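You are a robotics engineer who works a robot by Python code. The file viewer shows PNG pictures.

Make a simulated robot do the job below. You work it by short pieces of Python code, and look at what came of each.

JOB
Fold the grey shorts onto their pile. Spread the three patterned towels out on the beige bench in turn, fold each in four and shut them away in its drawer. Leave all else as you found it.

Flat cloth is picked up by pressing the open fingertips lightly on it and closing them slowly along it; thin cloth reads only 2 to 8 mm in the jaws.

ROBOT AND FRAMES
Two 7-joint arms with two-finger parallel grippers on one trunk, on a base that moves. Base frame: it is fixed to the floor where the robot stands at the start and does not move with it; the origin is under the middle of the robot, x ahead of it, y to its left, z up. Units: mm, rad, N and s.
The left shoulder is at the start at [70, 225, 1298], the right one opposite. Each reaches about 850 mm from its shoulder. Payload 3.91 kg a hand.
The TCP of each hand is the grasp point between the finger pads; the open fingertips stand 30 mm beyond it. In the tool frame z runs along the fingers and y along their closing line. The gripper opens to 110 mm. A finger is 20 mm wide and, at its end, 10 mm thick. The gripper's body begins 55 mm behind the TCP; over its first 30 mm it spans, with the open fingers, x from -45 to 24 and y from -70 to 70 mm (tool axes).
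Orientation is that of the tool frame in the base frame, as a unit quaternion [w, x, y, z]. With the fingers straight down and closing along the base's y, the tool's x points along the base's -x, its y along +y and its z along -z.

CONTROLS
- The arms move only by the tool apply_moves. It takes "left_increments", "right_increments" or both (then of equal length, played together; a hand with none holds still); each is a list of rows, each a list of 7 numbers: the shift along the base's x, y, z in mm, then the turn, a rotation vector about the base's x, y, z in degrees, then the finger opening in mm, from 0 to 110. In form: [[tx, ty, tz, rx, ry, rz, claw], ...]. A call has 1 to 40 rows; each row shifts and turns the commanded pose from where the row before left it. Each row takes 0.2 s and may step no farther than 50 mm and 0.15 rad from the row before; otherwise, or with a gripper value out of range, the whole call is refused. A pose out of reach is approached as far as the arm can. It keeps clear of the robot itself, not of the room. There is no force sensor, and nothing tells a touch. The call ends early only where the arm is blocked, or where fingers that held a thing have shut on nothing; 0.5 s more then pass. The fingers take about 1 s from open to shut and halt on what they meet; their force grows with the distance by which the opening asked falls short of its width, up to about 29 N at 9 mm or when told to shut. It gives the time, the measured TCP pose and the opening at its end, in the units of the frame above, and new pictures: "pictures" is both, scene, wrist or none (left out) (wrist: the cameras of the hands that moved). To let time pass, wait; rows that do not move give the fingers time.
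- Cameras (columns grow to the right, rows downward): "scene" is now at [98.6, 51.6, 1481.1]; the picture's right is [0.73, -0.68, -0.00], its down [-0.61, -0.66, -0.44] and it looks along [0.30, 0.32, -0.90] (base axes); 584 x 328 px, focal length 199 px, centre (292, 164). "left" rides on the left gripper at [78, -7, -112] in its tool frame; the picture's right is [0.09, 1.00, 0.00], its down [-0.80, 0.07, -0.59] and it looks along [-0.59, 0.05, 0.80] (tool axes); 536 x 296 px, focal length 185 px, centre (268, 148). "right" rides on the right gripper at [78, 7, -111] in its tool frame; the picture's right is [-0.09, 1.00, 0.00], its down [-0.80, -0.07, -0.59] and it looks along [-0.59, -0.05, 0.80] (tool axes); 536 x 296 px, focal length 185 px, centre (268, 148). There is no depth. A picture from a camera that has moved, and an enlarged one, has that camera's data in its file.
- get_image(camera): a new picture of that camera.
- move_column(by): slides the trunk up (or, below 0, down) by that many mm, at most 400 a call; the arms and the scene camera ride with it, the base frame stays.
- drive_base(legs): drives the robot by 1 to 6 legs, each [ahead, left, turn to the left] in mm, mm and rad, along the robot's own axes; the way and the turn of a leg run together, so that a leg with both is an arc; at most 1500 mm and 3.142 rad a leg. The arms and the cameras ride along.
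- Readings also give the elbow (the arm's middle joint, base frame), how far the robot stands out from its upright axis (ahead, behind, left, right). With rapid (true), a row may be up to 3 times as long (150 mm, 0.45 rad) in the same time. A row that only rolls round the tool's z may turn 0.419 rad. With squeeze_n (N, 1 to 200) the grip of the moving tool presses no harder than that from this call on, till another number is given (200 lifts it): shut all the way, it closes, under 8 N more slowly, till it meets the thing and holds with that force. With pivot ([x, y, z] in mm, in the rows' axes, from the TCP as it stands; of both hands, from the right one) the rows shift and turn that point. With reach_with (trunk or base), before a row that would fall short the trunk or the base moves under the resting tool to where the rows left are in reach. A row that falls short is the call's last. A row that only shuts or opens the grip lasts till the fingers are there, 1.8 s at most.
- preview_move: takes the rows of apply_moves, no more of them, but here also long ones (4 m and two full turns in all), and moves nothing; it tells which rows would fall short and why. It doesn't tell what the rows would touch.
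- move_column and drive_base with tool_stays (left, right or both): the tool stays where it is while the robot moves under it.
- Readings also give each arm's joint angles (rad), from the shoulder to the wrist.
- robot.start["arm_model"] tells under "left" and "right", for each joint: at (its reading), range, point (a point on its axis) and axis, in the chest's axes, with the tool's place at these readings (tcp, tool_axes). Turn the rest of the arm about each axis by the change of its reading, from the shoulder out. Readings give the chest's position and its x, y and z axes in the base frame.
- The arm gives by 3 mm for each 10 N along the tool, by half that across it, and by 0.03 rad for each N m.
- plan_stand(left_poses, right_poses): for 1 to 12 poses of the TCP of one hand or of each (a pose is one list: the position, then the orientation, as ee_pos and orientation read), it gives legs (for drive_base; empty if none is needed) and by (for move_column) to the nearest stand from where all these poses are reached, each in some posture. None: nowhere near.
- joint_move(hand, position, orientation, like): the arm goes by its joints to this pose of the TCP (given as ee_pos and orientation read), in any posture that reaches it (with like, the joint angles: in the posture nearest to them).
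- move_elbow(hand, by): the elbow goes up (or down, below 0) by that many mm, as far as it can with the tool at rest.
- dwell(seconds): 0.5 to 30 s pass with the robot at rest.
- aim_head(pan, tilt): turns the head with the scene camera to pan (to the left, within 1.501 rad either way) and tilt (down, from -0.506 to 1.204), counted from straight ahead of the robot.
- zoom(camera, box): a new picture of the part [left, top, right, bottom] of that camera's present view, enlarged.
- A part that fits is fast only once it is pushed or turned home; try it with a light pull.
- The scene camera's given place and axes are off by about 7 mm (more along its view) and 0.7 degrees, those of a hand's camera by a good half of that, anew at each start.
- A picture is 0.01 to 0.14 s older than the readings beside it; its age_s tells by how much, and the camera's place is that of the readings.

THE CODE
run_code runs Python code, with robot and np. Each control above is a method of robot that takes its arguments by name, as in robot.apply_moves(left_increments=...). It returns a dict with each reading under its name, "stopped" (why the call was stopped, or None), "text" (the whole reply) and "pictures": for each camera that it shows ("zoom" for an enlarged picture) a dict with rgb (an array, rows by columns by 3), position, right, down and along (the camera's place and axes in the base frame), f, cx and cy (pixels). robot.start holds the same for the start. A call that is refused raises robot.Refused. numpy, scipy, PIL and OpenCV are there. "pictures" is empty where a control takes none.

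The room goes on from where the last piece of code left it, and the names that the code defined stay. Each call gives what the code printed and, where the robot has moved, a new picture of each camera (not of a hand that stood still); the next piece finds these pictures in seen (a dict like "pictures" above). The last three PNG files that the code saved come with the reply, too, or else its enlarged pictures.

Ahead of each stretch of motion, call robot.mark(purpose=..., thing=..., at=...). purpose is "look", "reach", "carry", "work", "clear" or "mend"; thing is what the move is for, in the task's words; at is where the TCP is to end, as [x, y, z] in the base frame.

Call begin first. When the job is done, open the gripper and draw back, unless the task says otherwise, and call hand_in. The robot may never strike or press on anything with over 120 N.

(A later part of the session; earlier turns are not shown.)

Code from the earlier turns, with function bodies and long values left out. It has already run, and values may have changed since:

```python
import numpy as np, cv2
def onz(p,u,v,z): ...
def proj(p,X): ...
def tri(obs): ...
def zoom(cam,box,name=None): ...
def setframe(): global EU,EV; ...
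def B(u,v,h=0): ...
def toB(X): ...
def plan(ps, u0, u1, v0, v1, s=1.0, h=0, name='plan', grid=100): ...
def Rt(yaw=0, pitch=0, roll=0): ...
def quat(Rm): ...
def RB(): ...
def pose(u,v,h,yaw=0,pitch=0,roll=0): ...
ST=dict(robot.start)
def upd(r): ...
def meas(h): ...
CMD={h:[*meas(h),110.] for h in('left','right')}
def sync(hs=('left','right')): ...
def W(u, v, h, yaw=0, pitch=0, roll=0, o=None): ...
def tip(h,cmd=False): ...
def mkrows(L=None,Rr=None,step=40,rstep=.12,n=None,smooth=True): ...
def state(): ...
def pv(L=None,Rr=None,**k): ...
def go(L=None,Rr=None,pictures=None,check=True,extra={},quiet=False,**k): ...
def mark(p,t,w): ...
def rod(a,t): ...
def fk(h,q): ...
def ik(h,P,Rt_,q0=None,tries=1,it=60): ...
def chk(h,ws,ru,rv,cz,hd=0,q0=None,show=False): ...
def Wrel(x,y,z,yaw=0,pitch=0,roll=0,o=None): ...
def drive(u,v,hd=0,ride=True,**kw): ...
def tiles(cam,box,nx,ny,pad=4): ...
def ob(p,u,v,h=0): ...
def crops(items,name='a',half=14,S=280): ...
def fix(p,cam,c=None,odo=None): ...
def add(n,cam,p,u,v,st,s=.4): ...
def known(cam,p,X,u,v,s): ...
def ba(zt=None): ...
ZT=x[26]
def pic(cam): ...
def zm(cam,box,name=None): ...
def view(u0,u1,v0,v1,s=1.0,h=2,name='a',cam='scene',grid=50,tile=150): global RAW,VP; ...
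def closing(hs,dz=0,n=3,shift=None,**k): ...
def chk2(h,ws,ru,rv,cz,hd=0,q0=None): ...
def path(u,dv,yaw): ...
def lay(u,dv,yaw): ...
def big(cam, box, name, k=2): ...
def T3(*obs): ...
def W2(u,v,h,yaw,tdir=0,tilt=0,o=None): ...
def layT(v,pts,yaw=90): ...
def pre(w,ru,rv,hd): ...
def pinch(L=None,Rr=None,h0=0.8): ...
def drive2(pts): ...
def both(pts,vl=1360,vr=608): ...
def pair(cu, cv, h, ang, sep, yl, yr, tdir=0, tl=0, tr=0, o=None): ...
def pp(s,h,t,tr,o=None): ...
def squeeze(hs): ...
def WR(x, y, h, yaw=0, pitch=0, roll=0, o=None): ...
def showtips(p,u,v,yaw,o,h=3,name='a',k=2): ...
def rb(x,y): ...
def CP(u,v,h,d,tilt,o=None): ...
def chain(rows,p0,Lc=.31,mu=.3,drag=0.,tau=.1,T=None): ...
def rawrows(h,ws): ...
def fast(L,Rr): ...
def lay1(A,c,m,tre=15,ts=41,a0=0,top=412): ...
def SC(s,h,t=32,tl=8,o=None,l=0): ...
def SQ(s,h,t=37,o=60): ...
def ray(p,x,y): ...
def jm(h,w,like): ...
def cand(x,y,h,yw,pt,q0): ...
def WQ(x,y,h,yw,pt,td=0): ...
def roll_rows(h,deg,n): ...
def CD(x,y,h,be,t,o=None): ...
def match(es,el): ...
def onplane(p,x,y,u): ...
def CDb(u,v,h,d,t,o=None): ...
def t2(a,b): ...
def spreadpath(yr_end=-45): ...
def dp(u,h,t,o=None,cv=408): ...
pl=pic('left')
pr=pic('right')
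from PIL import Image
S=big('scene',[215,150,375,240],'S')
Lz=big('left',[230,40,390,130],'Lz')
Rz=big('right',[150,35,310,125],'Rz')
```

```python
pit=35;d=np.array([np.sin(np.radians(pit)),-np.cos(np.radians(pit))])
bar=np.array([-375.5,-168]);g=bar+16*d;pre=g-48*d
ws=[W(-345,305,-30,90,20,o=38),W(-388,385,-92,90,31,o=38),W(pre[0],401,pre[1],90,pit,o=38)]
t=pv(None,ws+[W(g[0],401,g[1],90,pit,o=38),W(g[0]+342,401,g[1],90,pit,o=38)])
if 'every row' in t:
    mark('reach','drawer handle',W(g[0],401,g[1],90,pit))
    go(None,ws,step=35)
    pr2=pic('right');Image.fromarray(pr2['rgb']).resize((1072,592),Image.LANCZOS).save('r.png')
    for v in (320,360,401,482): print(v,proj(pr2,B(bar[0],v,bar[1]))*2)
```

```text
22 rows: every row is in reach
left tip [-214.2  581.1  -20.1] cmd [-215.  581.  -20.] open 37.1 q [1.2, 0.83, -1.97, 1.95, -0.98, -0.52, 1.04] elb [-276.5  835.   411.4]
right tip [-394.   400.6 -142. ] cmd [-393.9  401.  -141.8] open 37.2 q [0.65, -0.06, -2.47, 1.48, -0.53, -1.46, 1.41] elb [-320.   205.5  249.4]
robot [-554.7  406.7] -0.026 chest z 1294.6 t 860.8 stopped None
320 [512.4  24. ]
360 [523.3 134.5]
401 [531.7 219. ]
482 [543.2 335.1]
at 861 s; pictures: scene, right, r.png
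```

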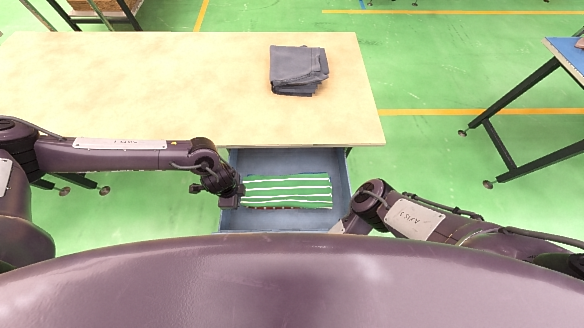

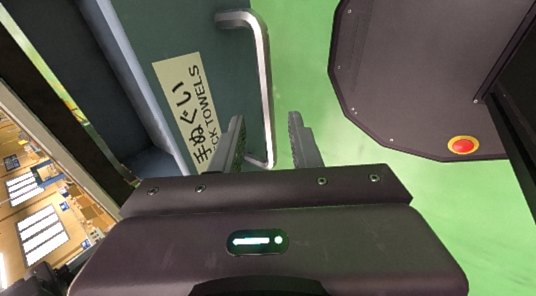

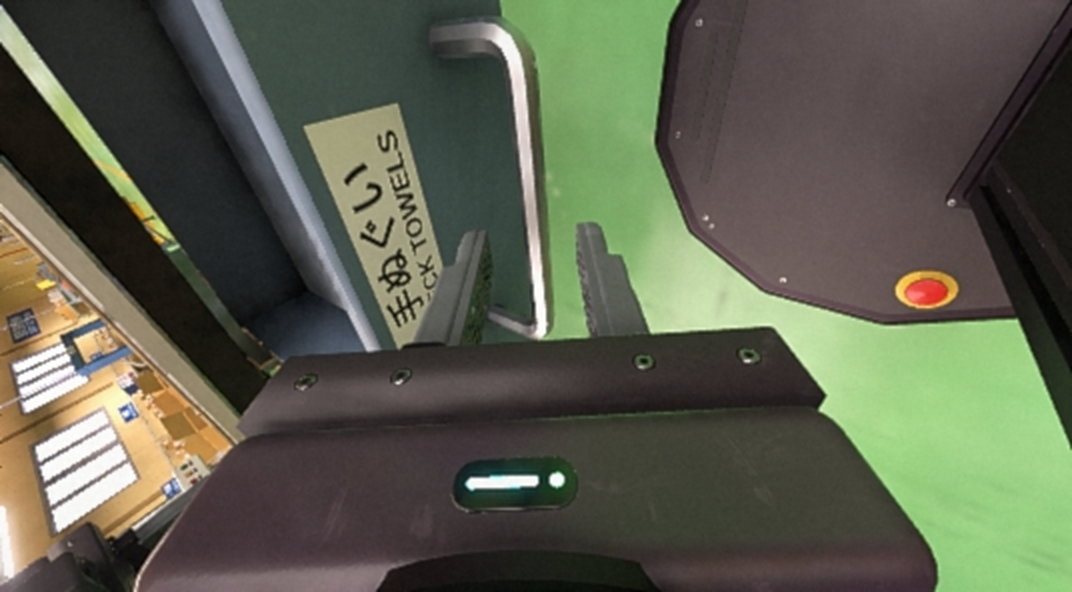

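```python
g=bar+19*d
go(None,[W(g[0],401,g[1],90,pit,o=38)],step=25,quiet=True)
r=upd(robot.apply_moves(right_increments=[[0,0,0,0,0,0,0]],squeeze_n=200));CMD['right'][2]=0
state()
if 9<ST['right_opening']<20:
    mark('work','drawer',W(g[0]+340,401,g[1],90,pit))
    go(None,[W(g[0]+s,401,g[1],90,pit,o=0) for s in (10,28,50,75,100,125,150,175,200,225,250,275,297,314,325)],step=26)
    pr3=pic('right');Image.fromarray(pr3['rgb']).resize((1072,592),Image.LANCZOS).save('r.png')
    pl3=pic('left');Image.fromarray(pl3['rgb']).resize((1072,592),Image.LANCZOS).save('l.png')
```

```text
left tip [-214.5  581.5  -20. ] cmd [-215.  581.  -20.] open 37.1 q [1.2, 0.83, -1.97, 1.96, -0.98, -0.52, 1.04] elb [-276.5  835.   411.4]
right tip [-364.9  400.2 -184.6] cmd [-364.6  401.  -183.6] open 13.8 q [0.66, -0.13, -2.56, 1.29, -0.45, -1.3, 1.4] elb [-320.7  224.9  251.4]
robot [-554.7  406.7] -0.026 chest z 1294.6 t 863.4 stopped None
left tip [-214.9  581.   -19.8] cmd [-215.  581.  -20.] open 37.1 q [1.2, 0.83, -1.97, 1.95, -0.98, -0.52, 1.03] elb [-276.5  835.   412.4]
right tip [ -47.5  399.7 -184.8] cmd [ -39.6  401.  -183.6] open 13.8 q [0.82, -0.08, -2.18, 0.71, -0.27, -0.62, 0.76] elb [-277.9  214.6  285.4]
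robot [-554.8  406.7] -0.026 chest z 1294.9 t 866.7 stopped None
at 867 s; pictures: scene, right, r.png, l.png
```

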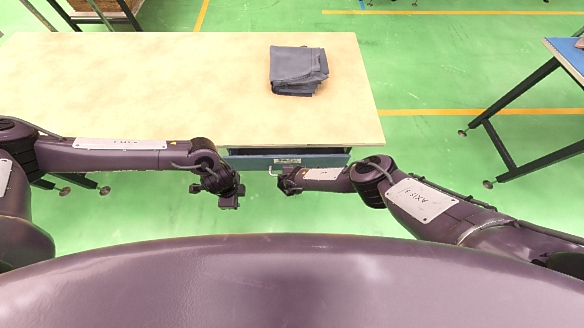

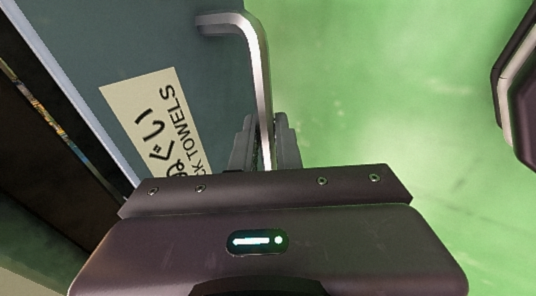

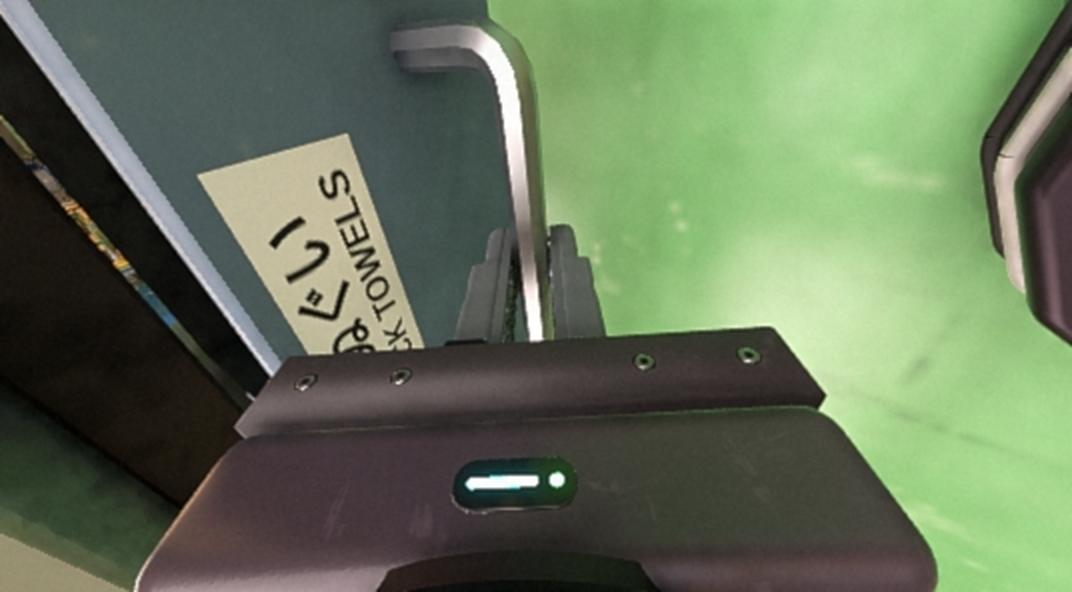

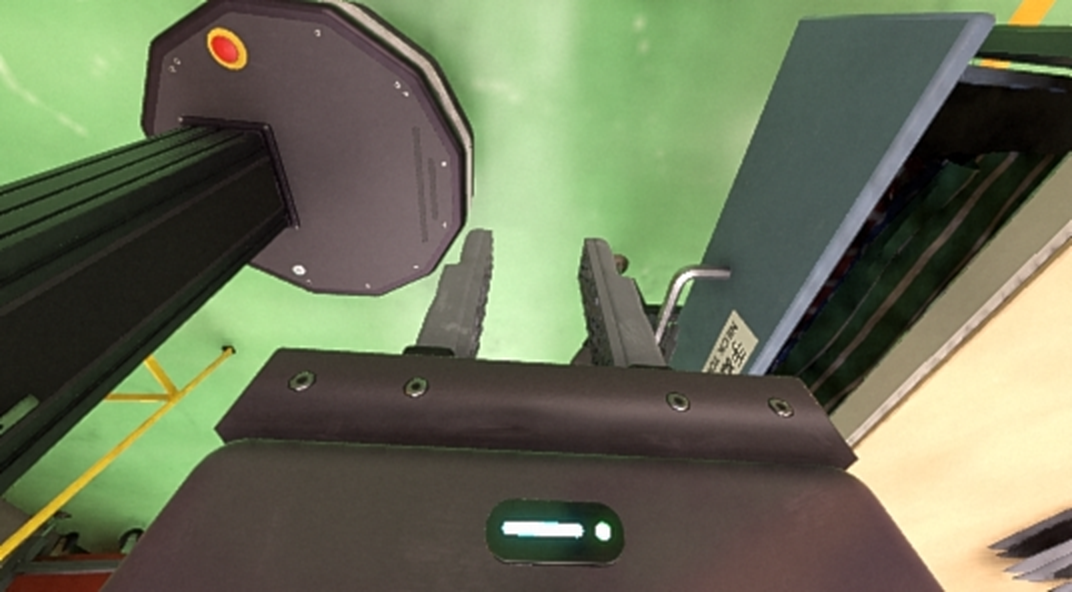

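```python
go(None,[W(g[0]+s,401,g[1],90,pit,o=0) for s in (333,340,345,349)],step=10)
print('moved',tip('right')[0]+364.9,'lag',tip('right',True)[0]-tip('right')[0])
pl3=pic('left');Image.fromarray(pl3['rgb']).resize((1072,592),Image.LANCZOS).save('l.png')
```

```text
left tip [-216.6  580.7  -19.1] cmd [-215.  581.  -20.] open 37.1 q [1.2, 0.83, -1.97, 1.95, -0.98, -0.52, 1.03] elb [-276.7  834.   412.4]
right tip [ -29.5  399.7 -184.9] cmd [ -15.6  401.  -183.6] open 13.8 q [0.8, -0.13, -2.16, 0.57, -0.28, -0.54, 0.73] elb [-284.4  229.9  282.4]
robot [-555.   406.6] -0.026 chest z 1295.1 t 868.1 stopped None
moved 335.4233375670203 lag 13.874614723649541
at 868 s; pictures: scene, right, l.png
```

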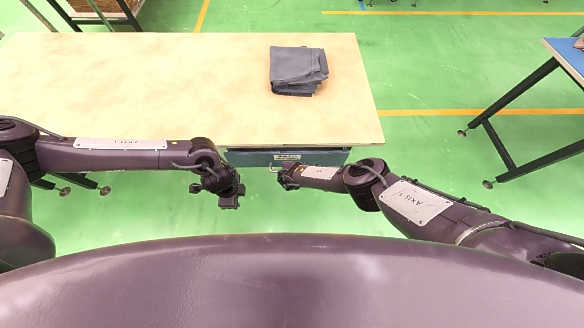

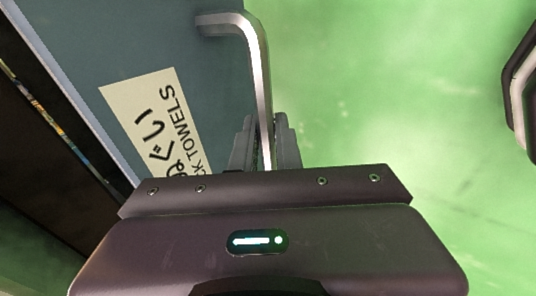

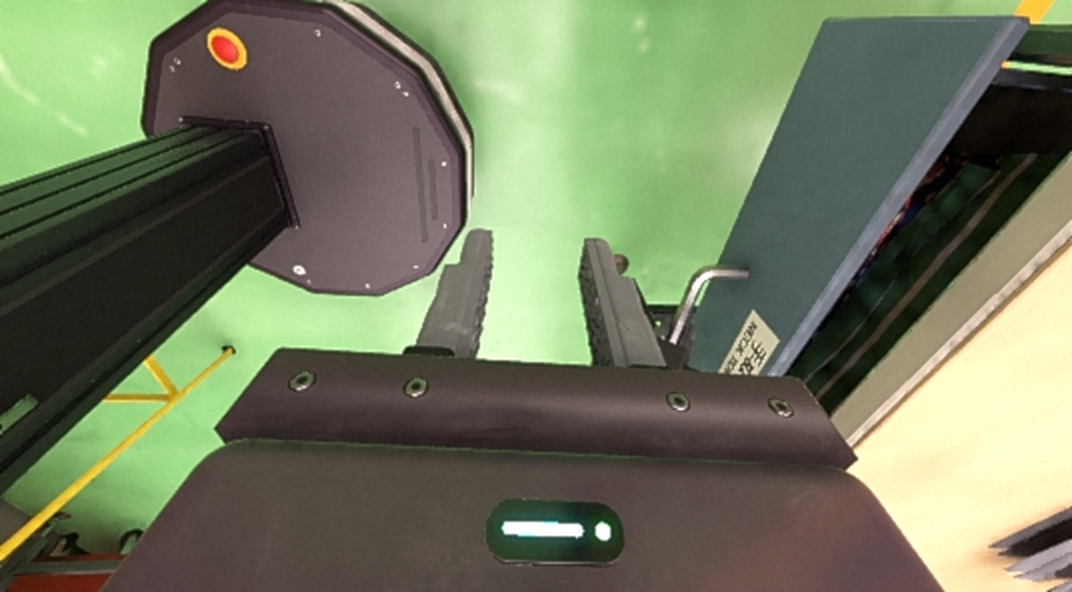

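```python
u0=-28.5
end=W(-190,330,-60,90,22,o=60)
mark('clear','drawer handle',end)
go(None,[W(u0,400.5,-184.3,90,pit,o=0)],quiet=True)
r=upd(robot.apply_moves(right_increments=[[0,0,0,0,0,0,36]]));CMD['right'][2]=36
print(ST['right_opening'])
if ST['right_opening']>30:
    go(None,[W(u0-25*d[0],400.5,-184.3-25*d[1],90,pit,o=36),W(u0-62*d[0],400.5,-184.3-62*d[1],90,pit,o=36),end],step=36)
    S=big('scene',[200,20,400,200],'S')
    pr3=pic('right');Image.fromarray(pr3['rgb']).resize((1072,592),Image.LANCZOS).save('r.png')
    pl4=pic('left');Image.fromarray(pl4['rgb']).resize((1072,592),Image.LANCZOS).save('l.png')
```

```text
35.9
left tip [-213.9  581.4  -20.2] cmd [-215.  581.  -20.] open 37.1 q [1.2, 0.84, -1.97, 1.96, -0.97, -0.52, 1.03] elb [-276.5  835.   412.4]
right tip [-188.8  329.9  -59.8] cmd [-190.  330.  -60.] open 59.7 q [1.0, 0.51, -1.96, 1.78, -0.71, -0.97, 0.97] elb [-269.    44.7  343.4]
robot [-554.7  406.7] -0.026 chest z 1295.1 t 871.9 stopped None
at 872 s; pictures: scene, right, S.png, r.png, l.png
```

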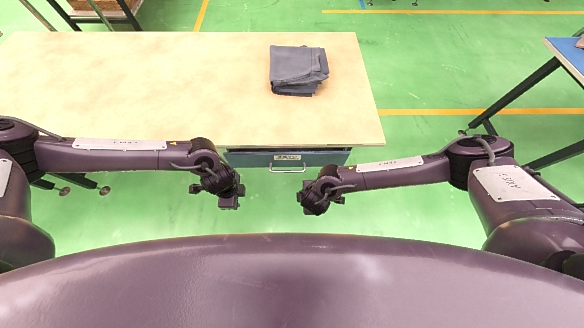

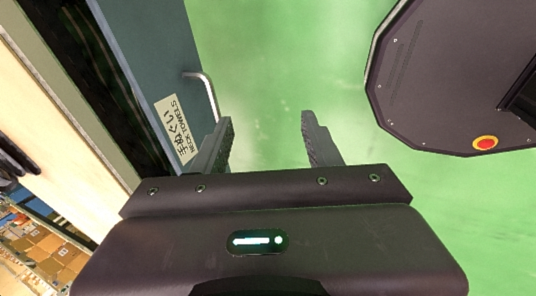

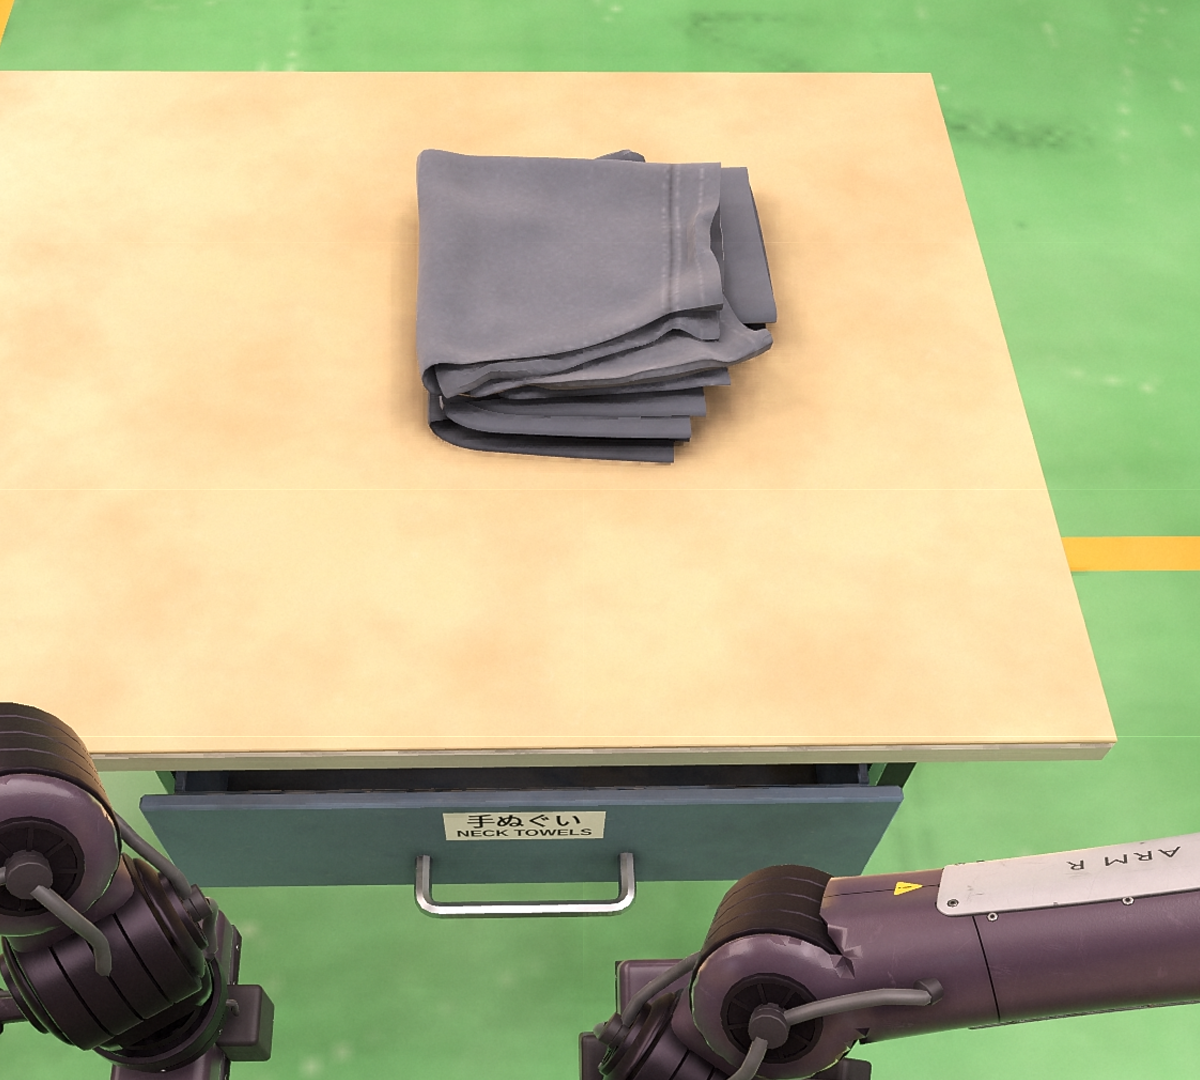

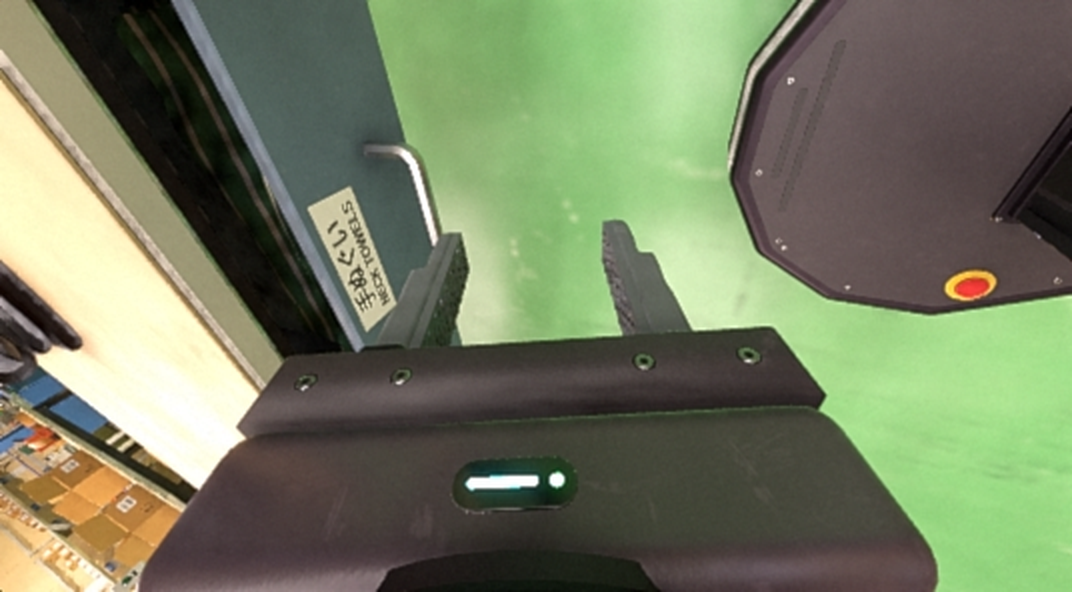

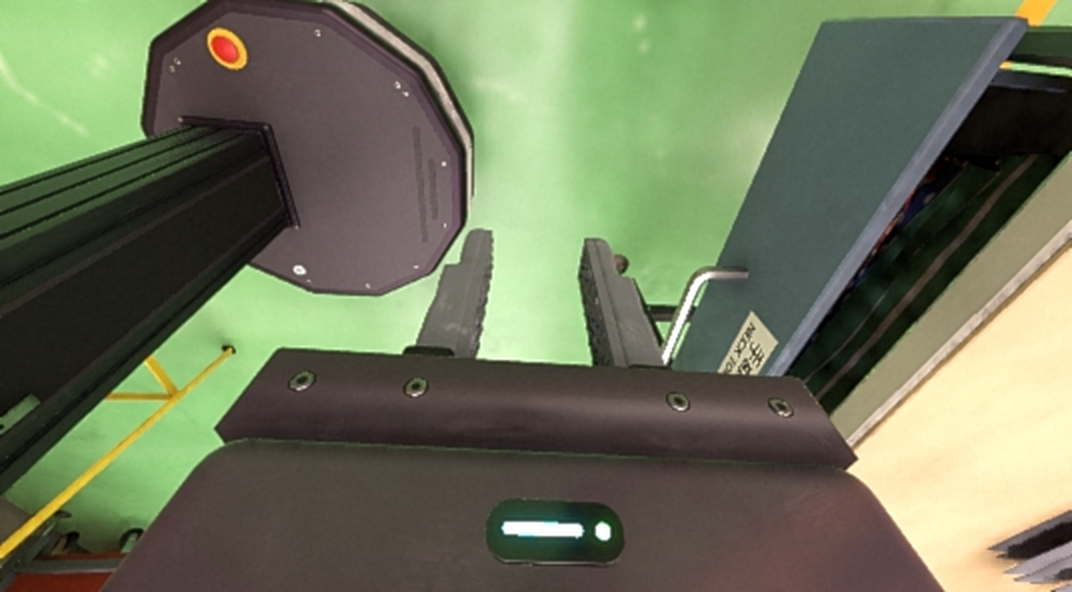

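```python
print('handle foot L',T3((S,423,860),(pl4,745/2,273/2)),'R',T3((S,626,857),(pr3,368/2,150/2)))
print('bar',toB(onz(S,525,909,ZT-168)))
print('panel top corner',T3((S,141,797),(pl4,1022/2,19/2)))
q=big('left',[380,20,536,210],'q')
a=np.array(Image.open('q.png')).astype(float)/255
Image.fromarray((np.clip(a**0.5*1.15,0,1)*255).astype(np.uint8)).resize((800,int(a.shape[0]*800/1200))).save('q.png')
q=big('right',[0,0,190,190],'q2')
a=np.array(Image.open('q2.png')).astype(float)/255
Image.fromarray((np.clip(a**0.5*1.15,0,1)*255).astype(np.uint8)).resize((800,800)).save('q2.png')
```

```text
handle foot L (array([   3.,  485., -166.]), array([1.2, 1.2])) R (array([   3.,  323., -168.]), array([0., 0.]))
bar [ -41.7  404.  -168. ]
panel top corner (array([ 14., 682., -85.]), array([1.7, 1.7]))
at 872 s; pictures: q.png, q2.png
```

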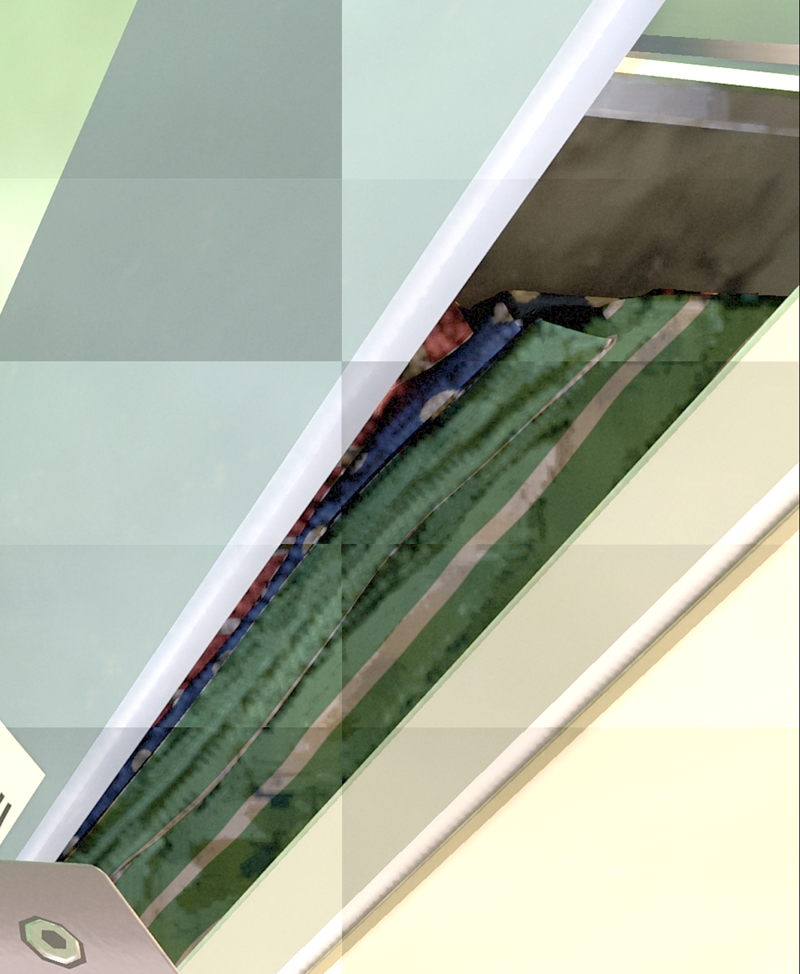

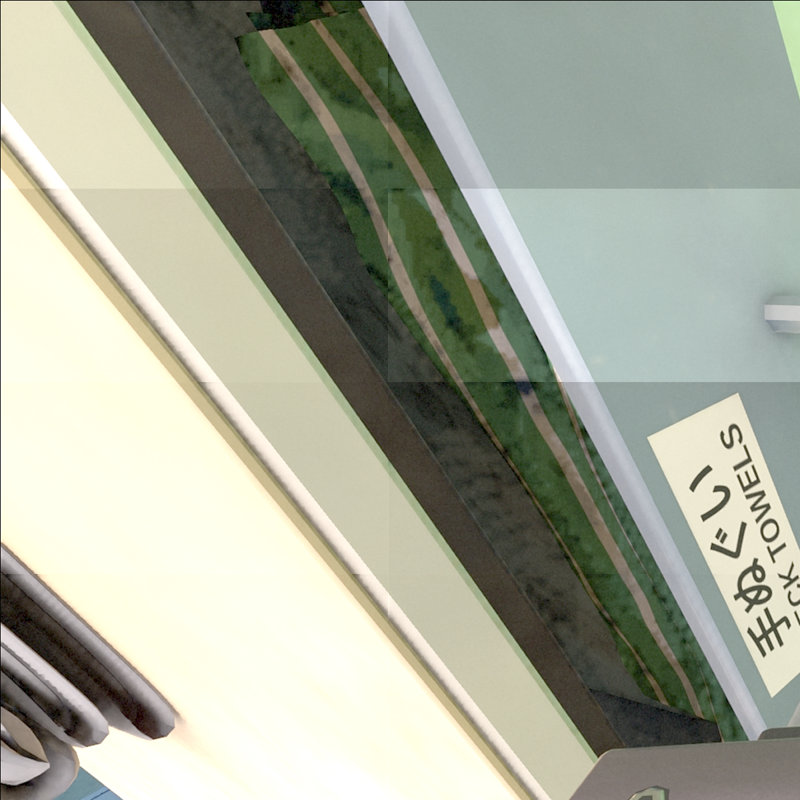

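Request:
hand_in()

```text
Handed in.
```

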